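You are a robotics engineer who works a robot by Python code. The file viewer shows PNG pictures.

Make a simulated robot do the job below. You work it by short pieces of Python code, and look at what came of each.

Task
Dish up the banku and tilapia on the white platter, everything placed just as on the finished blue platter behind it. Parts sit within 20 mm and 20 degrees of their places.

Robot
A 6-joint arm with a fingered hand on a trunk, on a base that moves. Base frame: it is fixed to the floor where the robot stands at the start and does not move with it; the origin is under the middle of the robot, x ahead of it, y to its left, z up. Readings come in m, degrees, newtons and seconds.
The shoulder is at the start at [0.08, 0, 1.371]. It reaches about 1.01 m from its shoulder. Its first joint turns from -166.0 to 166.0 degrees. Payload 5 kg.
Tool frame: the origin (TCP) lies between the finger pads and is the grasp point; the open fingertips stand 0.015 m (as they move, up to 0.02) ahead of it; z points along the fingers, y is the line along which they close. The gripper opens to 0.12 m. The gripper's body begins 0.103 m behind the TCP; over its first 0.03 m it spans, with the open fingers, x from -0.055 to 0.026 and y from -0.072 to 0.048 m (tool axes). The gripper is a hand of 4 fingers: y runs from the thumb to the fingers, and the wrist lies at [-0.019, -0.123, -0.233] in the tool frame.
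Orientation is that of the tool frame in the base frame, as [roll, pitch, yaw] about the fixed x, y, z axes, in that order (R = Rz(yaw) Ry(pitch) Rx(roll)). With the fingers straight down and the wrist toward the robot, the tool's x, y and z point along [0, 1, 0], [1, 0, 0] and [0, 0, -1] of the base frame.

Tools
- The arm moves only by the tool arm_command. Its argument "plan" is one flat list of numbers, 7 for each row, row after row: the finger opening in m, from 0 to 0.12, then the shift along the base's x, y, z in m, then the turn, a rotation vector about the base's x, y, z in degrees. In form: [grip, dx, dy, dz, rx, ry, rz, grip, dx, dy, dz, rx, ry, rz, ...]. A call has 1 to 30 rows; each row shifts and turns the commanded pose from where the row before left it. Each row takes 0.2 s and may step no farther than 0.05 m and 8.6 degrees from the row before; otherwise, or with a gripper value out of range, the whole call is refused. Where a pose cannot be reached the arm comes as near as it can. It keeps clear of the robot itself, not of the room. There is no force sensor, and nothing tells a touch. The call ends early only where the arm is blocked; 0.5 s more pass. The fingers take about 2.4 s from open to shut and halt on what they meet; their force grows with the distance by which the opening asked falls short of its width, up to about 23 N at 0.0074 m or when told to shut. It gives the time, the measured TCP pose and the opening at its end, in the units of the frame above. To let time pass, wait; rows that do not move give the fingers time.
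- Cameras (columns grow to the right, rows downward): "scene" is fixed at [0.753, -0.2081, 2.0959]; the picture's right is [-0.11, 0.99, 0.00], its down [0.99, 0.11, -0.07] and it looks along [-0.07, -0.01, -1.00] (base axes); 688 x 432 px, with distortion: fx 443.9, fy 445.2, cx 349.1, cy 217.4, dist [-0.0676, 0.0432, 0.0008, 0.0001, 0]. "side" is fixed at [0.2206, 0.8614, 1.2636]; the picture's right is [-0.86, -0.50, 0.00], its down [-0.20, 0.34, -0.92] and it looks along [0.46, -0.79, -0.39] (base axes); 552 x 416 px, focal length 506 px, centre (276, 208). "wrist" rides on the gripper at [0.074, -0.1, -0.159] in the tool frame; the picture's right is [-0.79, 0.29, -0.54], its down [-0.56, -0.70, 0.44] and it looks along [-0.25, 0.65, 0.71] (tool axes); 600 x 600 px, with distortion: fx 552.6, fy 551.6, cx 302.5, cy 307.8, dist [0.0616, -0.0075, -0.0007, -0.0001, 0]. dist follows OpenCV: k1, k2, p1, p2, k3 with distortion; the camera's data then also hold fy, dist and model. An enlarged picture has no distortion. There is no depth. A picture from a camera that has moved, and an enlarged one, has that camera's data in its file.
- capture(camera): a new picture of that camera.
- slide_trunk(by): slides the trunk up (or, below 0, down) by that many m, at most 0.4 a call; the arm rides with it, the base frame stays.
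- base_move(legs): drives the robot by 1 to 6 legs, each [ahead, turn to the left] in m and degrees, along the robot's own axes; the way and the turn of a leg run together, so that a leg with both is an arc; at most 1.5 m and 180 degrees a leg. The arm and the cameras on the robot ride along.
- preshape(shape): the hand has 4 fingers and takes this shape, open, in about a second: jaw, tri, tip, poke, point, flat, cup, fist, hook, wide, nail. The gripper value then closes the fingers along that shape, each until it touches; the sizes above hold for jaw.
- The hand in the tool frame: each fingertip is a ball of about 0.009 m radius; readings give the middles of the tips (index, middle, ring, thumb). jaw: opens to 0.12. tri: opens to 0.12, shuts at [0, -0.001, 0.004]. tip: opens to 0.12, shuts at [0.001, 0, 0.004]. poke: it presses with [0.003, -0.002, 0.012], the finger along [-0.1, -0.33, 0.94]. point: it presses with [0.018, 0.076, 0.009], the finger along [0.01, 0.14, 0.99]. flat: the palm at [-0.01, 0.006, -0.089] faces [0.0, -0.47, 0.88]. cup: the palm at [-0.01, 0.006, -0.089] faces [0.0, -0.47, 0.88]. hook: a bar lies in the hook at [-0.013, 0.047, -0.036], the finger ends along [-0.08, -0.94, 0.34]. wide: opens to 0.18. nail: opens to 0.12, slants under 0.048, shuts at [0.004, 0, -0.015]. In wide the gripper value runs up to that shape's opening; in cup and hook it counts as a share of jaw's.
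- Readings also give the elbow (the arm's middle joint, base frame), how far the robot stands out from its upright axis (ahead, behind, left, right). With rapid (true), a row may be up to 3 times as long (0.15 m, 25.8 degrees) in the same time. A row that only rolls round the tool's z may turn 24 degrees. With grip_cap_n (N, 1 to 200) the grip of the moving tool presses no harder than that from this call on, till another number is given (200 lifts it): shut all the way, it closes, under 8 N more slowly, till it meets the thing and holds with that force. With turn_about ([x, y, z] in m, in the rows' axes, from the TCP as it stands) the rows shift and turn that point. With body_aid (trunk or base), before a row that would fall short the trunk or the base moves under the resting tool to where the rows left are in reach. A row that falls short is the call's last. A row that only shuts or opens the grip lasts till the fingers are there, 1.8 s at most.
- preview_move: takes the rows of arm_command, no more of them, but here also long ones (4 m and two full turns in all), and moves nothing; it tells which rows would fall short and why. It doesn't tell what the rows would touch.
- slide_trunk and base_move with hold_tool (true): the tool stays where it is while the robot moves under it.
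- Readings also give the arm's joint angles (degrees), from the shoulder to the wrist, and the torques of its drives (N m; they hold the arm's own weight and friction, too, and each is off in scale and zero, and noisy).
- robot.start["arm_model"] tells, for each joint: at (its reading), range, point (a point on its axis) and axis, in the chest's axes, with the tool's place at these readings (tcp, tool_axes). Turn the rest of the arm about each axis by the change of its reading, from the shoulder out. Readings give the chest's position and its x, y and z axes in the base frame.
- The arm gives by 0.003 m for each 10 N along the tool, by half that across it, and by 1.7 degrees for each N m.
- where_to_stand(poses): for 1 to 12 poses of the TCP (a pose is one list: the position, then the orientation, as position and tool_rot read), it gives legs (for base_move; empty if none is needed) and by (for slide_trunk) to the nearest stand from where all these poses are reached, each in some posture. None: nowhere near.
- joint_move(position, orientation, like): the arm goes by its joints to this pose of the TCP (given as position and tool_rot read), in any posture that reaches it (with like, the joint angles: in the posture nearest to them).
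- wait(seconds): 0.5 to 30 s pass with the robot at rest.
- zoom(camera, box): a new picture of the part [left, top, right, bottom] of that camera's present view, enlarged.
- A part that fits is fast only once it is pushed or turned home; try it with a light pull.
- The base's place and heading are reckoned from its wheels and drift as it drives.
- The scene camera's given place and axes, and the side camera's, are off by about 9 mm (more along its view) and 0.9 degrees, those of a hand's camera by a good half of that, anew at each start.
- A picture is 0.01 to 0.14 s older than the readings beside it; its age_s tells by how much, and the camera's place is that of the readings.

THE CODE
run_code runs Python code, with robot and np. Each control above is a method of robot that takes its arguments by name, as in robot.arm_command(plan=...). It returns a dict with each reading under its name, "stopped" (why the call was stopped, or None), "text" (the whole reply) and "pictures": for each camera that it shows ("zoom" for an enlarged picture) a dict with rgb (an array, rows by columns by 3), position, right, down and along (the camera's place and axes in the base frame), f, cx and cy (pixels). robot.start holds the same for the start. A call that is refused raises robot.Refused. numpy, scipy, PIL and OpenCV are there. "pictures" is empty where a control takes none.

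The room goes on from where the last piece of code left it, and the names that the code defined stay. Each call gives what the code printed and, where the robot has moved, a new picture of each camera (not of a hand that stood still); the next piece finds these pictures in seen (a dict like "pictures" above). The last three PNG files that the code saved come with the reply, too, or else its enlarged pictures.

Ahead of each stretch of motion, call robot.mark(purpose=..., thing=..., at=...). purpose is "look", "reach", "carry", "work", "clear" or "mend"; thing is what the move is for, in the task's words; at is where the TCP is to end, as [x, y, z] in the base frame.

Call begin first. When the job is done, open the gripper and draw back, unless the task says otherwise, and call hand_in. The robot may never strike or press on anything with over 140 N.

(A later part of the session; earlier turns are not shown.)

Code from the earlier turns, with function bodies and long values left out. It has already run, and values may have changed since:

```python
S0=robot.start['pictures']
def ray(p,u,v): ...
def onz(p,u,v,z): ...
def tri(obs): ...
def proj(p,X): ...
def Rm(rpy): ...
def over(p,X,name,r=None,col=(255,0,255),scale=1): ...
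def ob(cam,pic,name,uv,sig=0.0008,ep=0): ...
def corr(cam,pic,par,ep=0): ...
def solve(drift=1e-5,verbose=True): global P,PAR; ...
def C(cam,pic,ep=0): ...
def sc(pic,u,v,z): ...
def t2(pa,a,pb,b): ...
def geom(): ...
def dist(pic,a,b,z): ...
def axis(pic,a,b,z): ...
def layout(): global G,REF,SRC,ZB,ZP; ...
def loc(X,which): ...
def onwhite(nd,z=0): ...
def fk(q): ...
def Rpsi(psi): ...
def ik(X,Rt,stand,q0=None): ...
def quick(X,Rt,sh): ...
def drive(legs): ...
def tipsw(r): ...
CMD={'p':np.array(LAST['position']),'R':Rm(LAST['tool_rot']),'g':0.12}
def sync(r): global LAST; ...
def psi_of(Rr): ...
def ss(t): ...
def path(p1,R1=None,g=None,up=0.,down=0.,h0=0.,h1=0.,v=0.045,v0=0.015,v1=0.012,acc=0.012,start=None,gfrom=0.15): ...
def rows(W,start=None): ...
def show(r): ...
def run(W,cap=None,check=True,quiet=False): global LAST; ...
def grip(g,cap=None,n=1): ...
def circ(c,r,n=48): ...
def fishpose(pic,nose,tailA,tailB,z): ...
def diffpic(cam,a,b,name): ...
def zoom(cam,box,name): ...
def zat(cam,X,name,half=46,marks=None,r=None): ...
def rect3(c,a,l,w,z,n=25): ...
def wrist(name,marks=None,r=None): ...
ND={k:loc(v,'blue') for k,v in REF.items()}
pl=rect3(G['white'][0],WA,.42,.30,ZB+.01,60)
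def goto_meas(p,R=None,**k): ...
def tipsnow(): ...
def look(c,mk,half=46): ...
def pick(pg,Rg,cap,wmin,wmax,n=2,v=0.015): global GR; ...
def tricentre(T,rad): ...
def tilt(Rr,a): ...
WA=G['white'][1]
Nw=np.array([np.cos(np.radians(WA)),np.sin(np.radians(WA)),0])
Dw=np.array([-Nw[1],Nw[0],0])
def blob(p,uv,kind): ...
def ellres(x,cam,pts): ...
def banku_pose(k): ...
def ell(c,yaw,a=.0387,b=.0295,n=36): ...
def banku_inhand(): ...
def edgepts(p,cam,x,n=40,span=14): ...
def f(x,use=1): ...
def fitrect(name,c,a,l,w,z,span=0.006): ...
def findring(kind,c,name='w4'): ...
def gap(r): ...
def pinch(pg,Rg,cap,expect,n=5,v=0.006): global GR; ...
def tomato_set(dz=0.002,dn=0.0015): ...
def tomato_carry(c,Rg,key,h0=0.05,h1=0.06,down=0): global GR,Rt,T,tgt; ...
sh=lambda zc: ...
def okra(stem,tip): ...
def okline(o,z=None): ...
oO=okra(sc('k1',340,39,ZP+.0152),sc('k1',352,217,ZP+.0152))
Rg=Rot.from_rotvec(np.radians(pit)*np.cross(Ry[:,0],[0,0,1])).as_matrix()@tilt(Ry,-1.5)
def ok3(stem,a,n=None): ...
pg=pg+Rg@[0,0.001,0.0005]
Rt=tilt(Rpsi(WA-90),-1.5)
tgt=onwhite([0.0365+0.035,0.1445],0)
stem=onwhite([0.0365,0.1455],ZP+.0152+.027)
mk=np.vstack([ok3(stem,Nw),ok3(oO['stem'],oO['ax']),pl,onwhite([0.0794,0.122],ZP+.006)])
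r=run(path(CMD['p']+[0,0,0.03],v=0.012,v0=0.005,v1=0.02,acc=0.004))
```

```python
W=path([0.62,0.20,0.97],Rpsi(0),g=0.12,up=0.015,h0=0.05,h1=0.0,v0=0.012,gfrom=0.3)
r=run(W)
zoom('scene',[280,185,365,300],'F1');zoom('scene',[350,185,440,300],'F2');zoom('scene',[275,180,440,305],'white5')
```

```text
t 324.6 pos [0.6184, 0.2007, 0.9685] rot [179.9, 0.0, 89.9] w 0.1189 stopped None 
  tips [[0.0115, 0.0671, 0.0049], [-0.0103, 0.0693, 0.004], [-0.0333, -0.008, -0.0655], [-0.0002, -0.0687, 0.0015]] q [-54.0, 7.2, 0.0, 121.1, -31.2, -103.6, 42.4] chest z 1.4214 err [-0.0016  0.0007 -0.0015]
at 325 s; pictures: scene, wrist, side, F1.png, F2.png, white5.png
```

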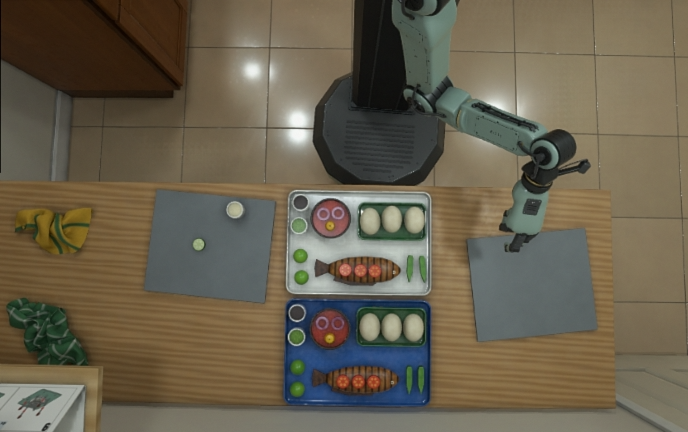

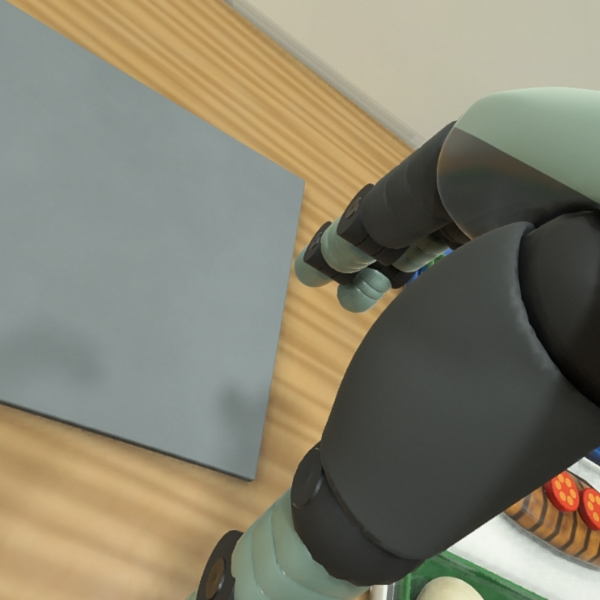

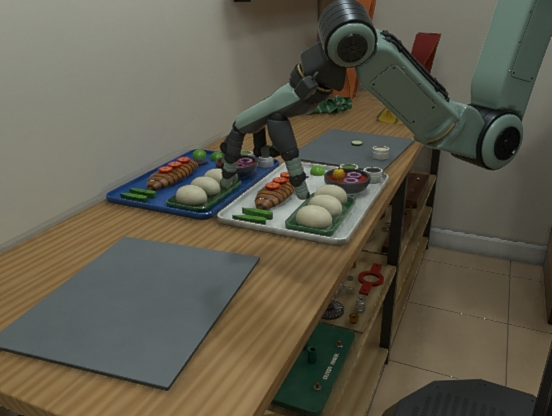

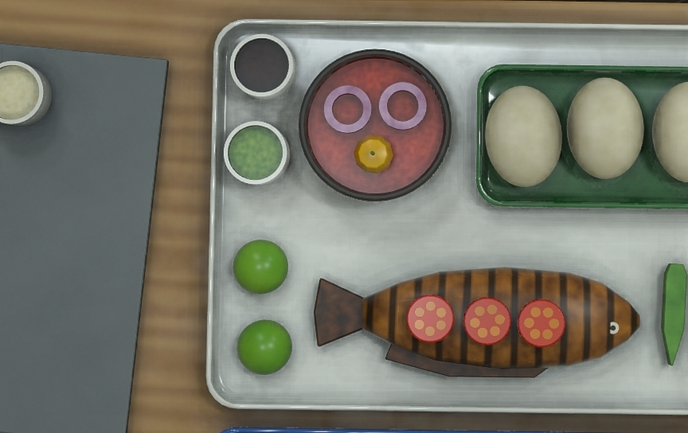

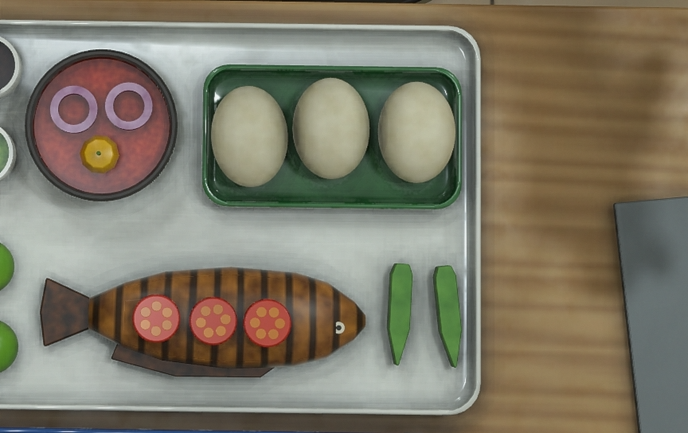

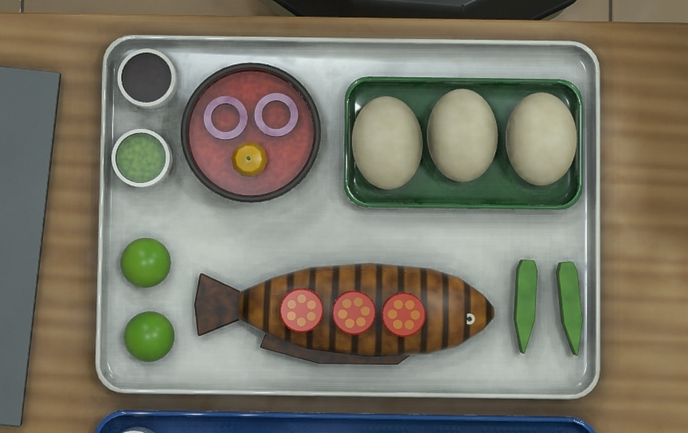

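```python
M={'dark':((146,77),.032),'green':((140.5,157.5),.032),'bowl':((250.5,132),.037),'on1':((225,118),.038),'on2':((276,115),.038),'pepper':((250,160),.045),
'b1':((387,143),.026),'b2':((462,135),.026),'b3':((541,139),.026),'limeN':((146,262),.007),'limeF':((149,336),.007),'t1':((301,310),.04),'t2':((354,312),.04),'t3':((404,314),.04),
'tray':((463.5,143),.016),'eye':((470,319),.026),'nose':((494,313),.012),'okI':((525,306),.015),'okO':((572,308),.015)}
for k,(uv,h) in M.items():
    e=loc(sc('white5',*uv,ZP+h),'white')-ND[k];print(k,(e*1000).round(1),round(np.linalg.norm(e)*1000,1))
for a,b in (((527,260),(523,353)),((567,262),(577,355))): print('okra turn',round(okra(sc('white5',*a,.8),sc('white5',*b,.8))['yaw']-WA,1))
zoom('scene',[275,290,440,415],'blue5');zoom('side',[205,145,400,255],'sfinal')
diffpic('scene',S0['scene'],seen['scene'],'d1')
```

```text
dark [0.5 2.9] 2.9
green [ 0.3 -0.5] 0.6
bowl [ 2.9 -3.2] 4.3
on1 [ 8.1 -2.5] 8.5
on2 [ 5.3 -4.5] 6.9
pepper [ 2.5 -3.2] 4.1
b1 [15.  -3.3] 15.4
b2 [ 7.5 -2.9] 8.1
b3 [10.   1.4] 10.1
limeN [-3.7  1.8] 4.1
limeF [-4.9  5.6] 7.4
t1 [3.8 1.6] 4.1
t2 [4.8 1.7] 5.1
t3 [ 5.8 -0.5] 5.8
tray [12.9 -1.1] 13.0
eye [4.5 1.1] 4.6
nose [5.9 1.2] 6.0
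okI [-3.1 -1.7] 3.5
okO [-1.5  4.1] 4.4
okra turn -2.2
okra turn 6.3
at 325 s; pictures: blue5.png, sfinal.png, d1.png
```

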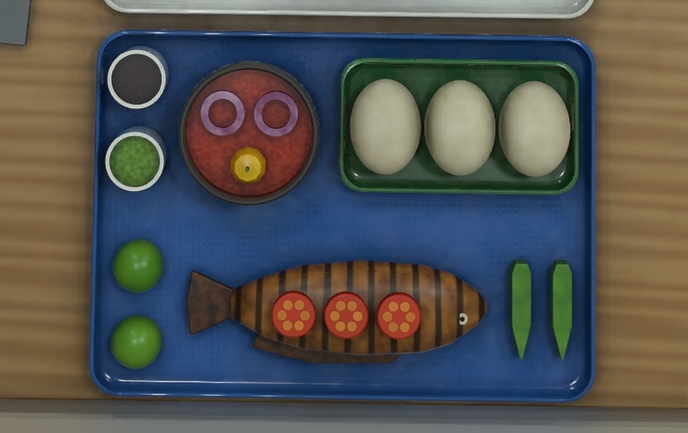

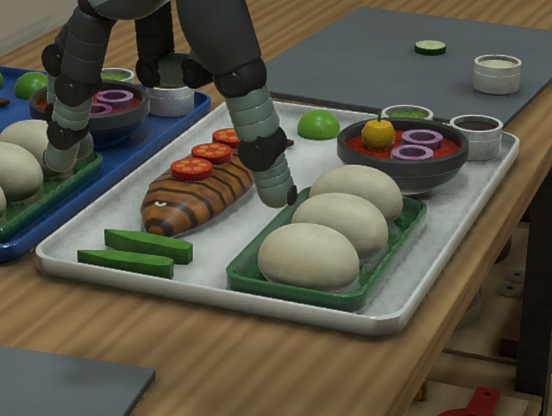

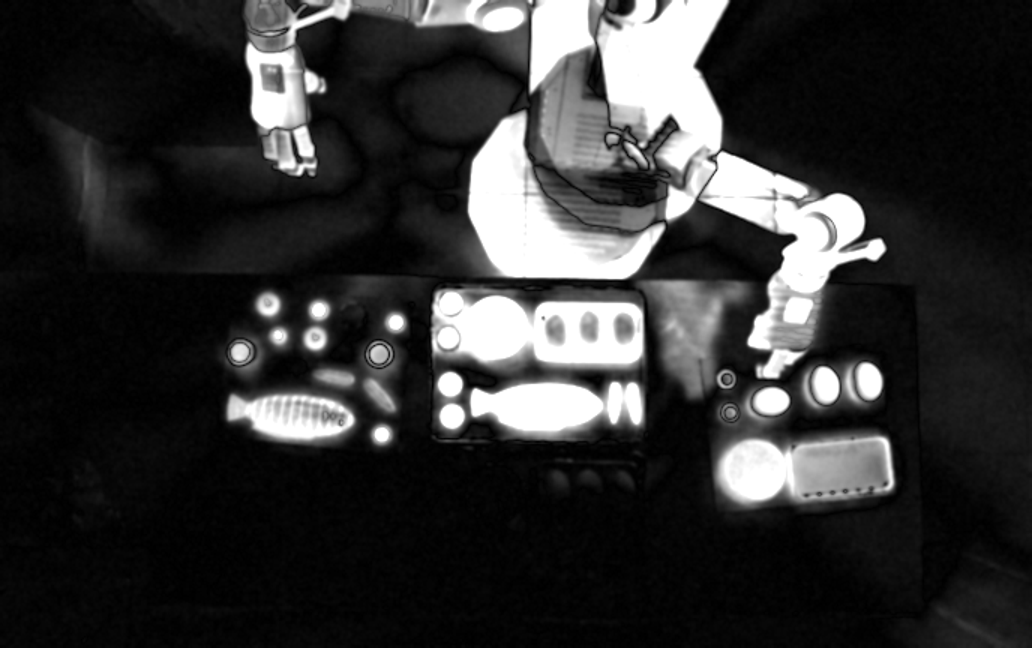

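Request:
hand_in()

```text
Handed in.
```

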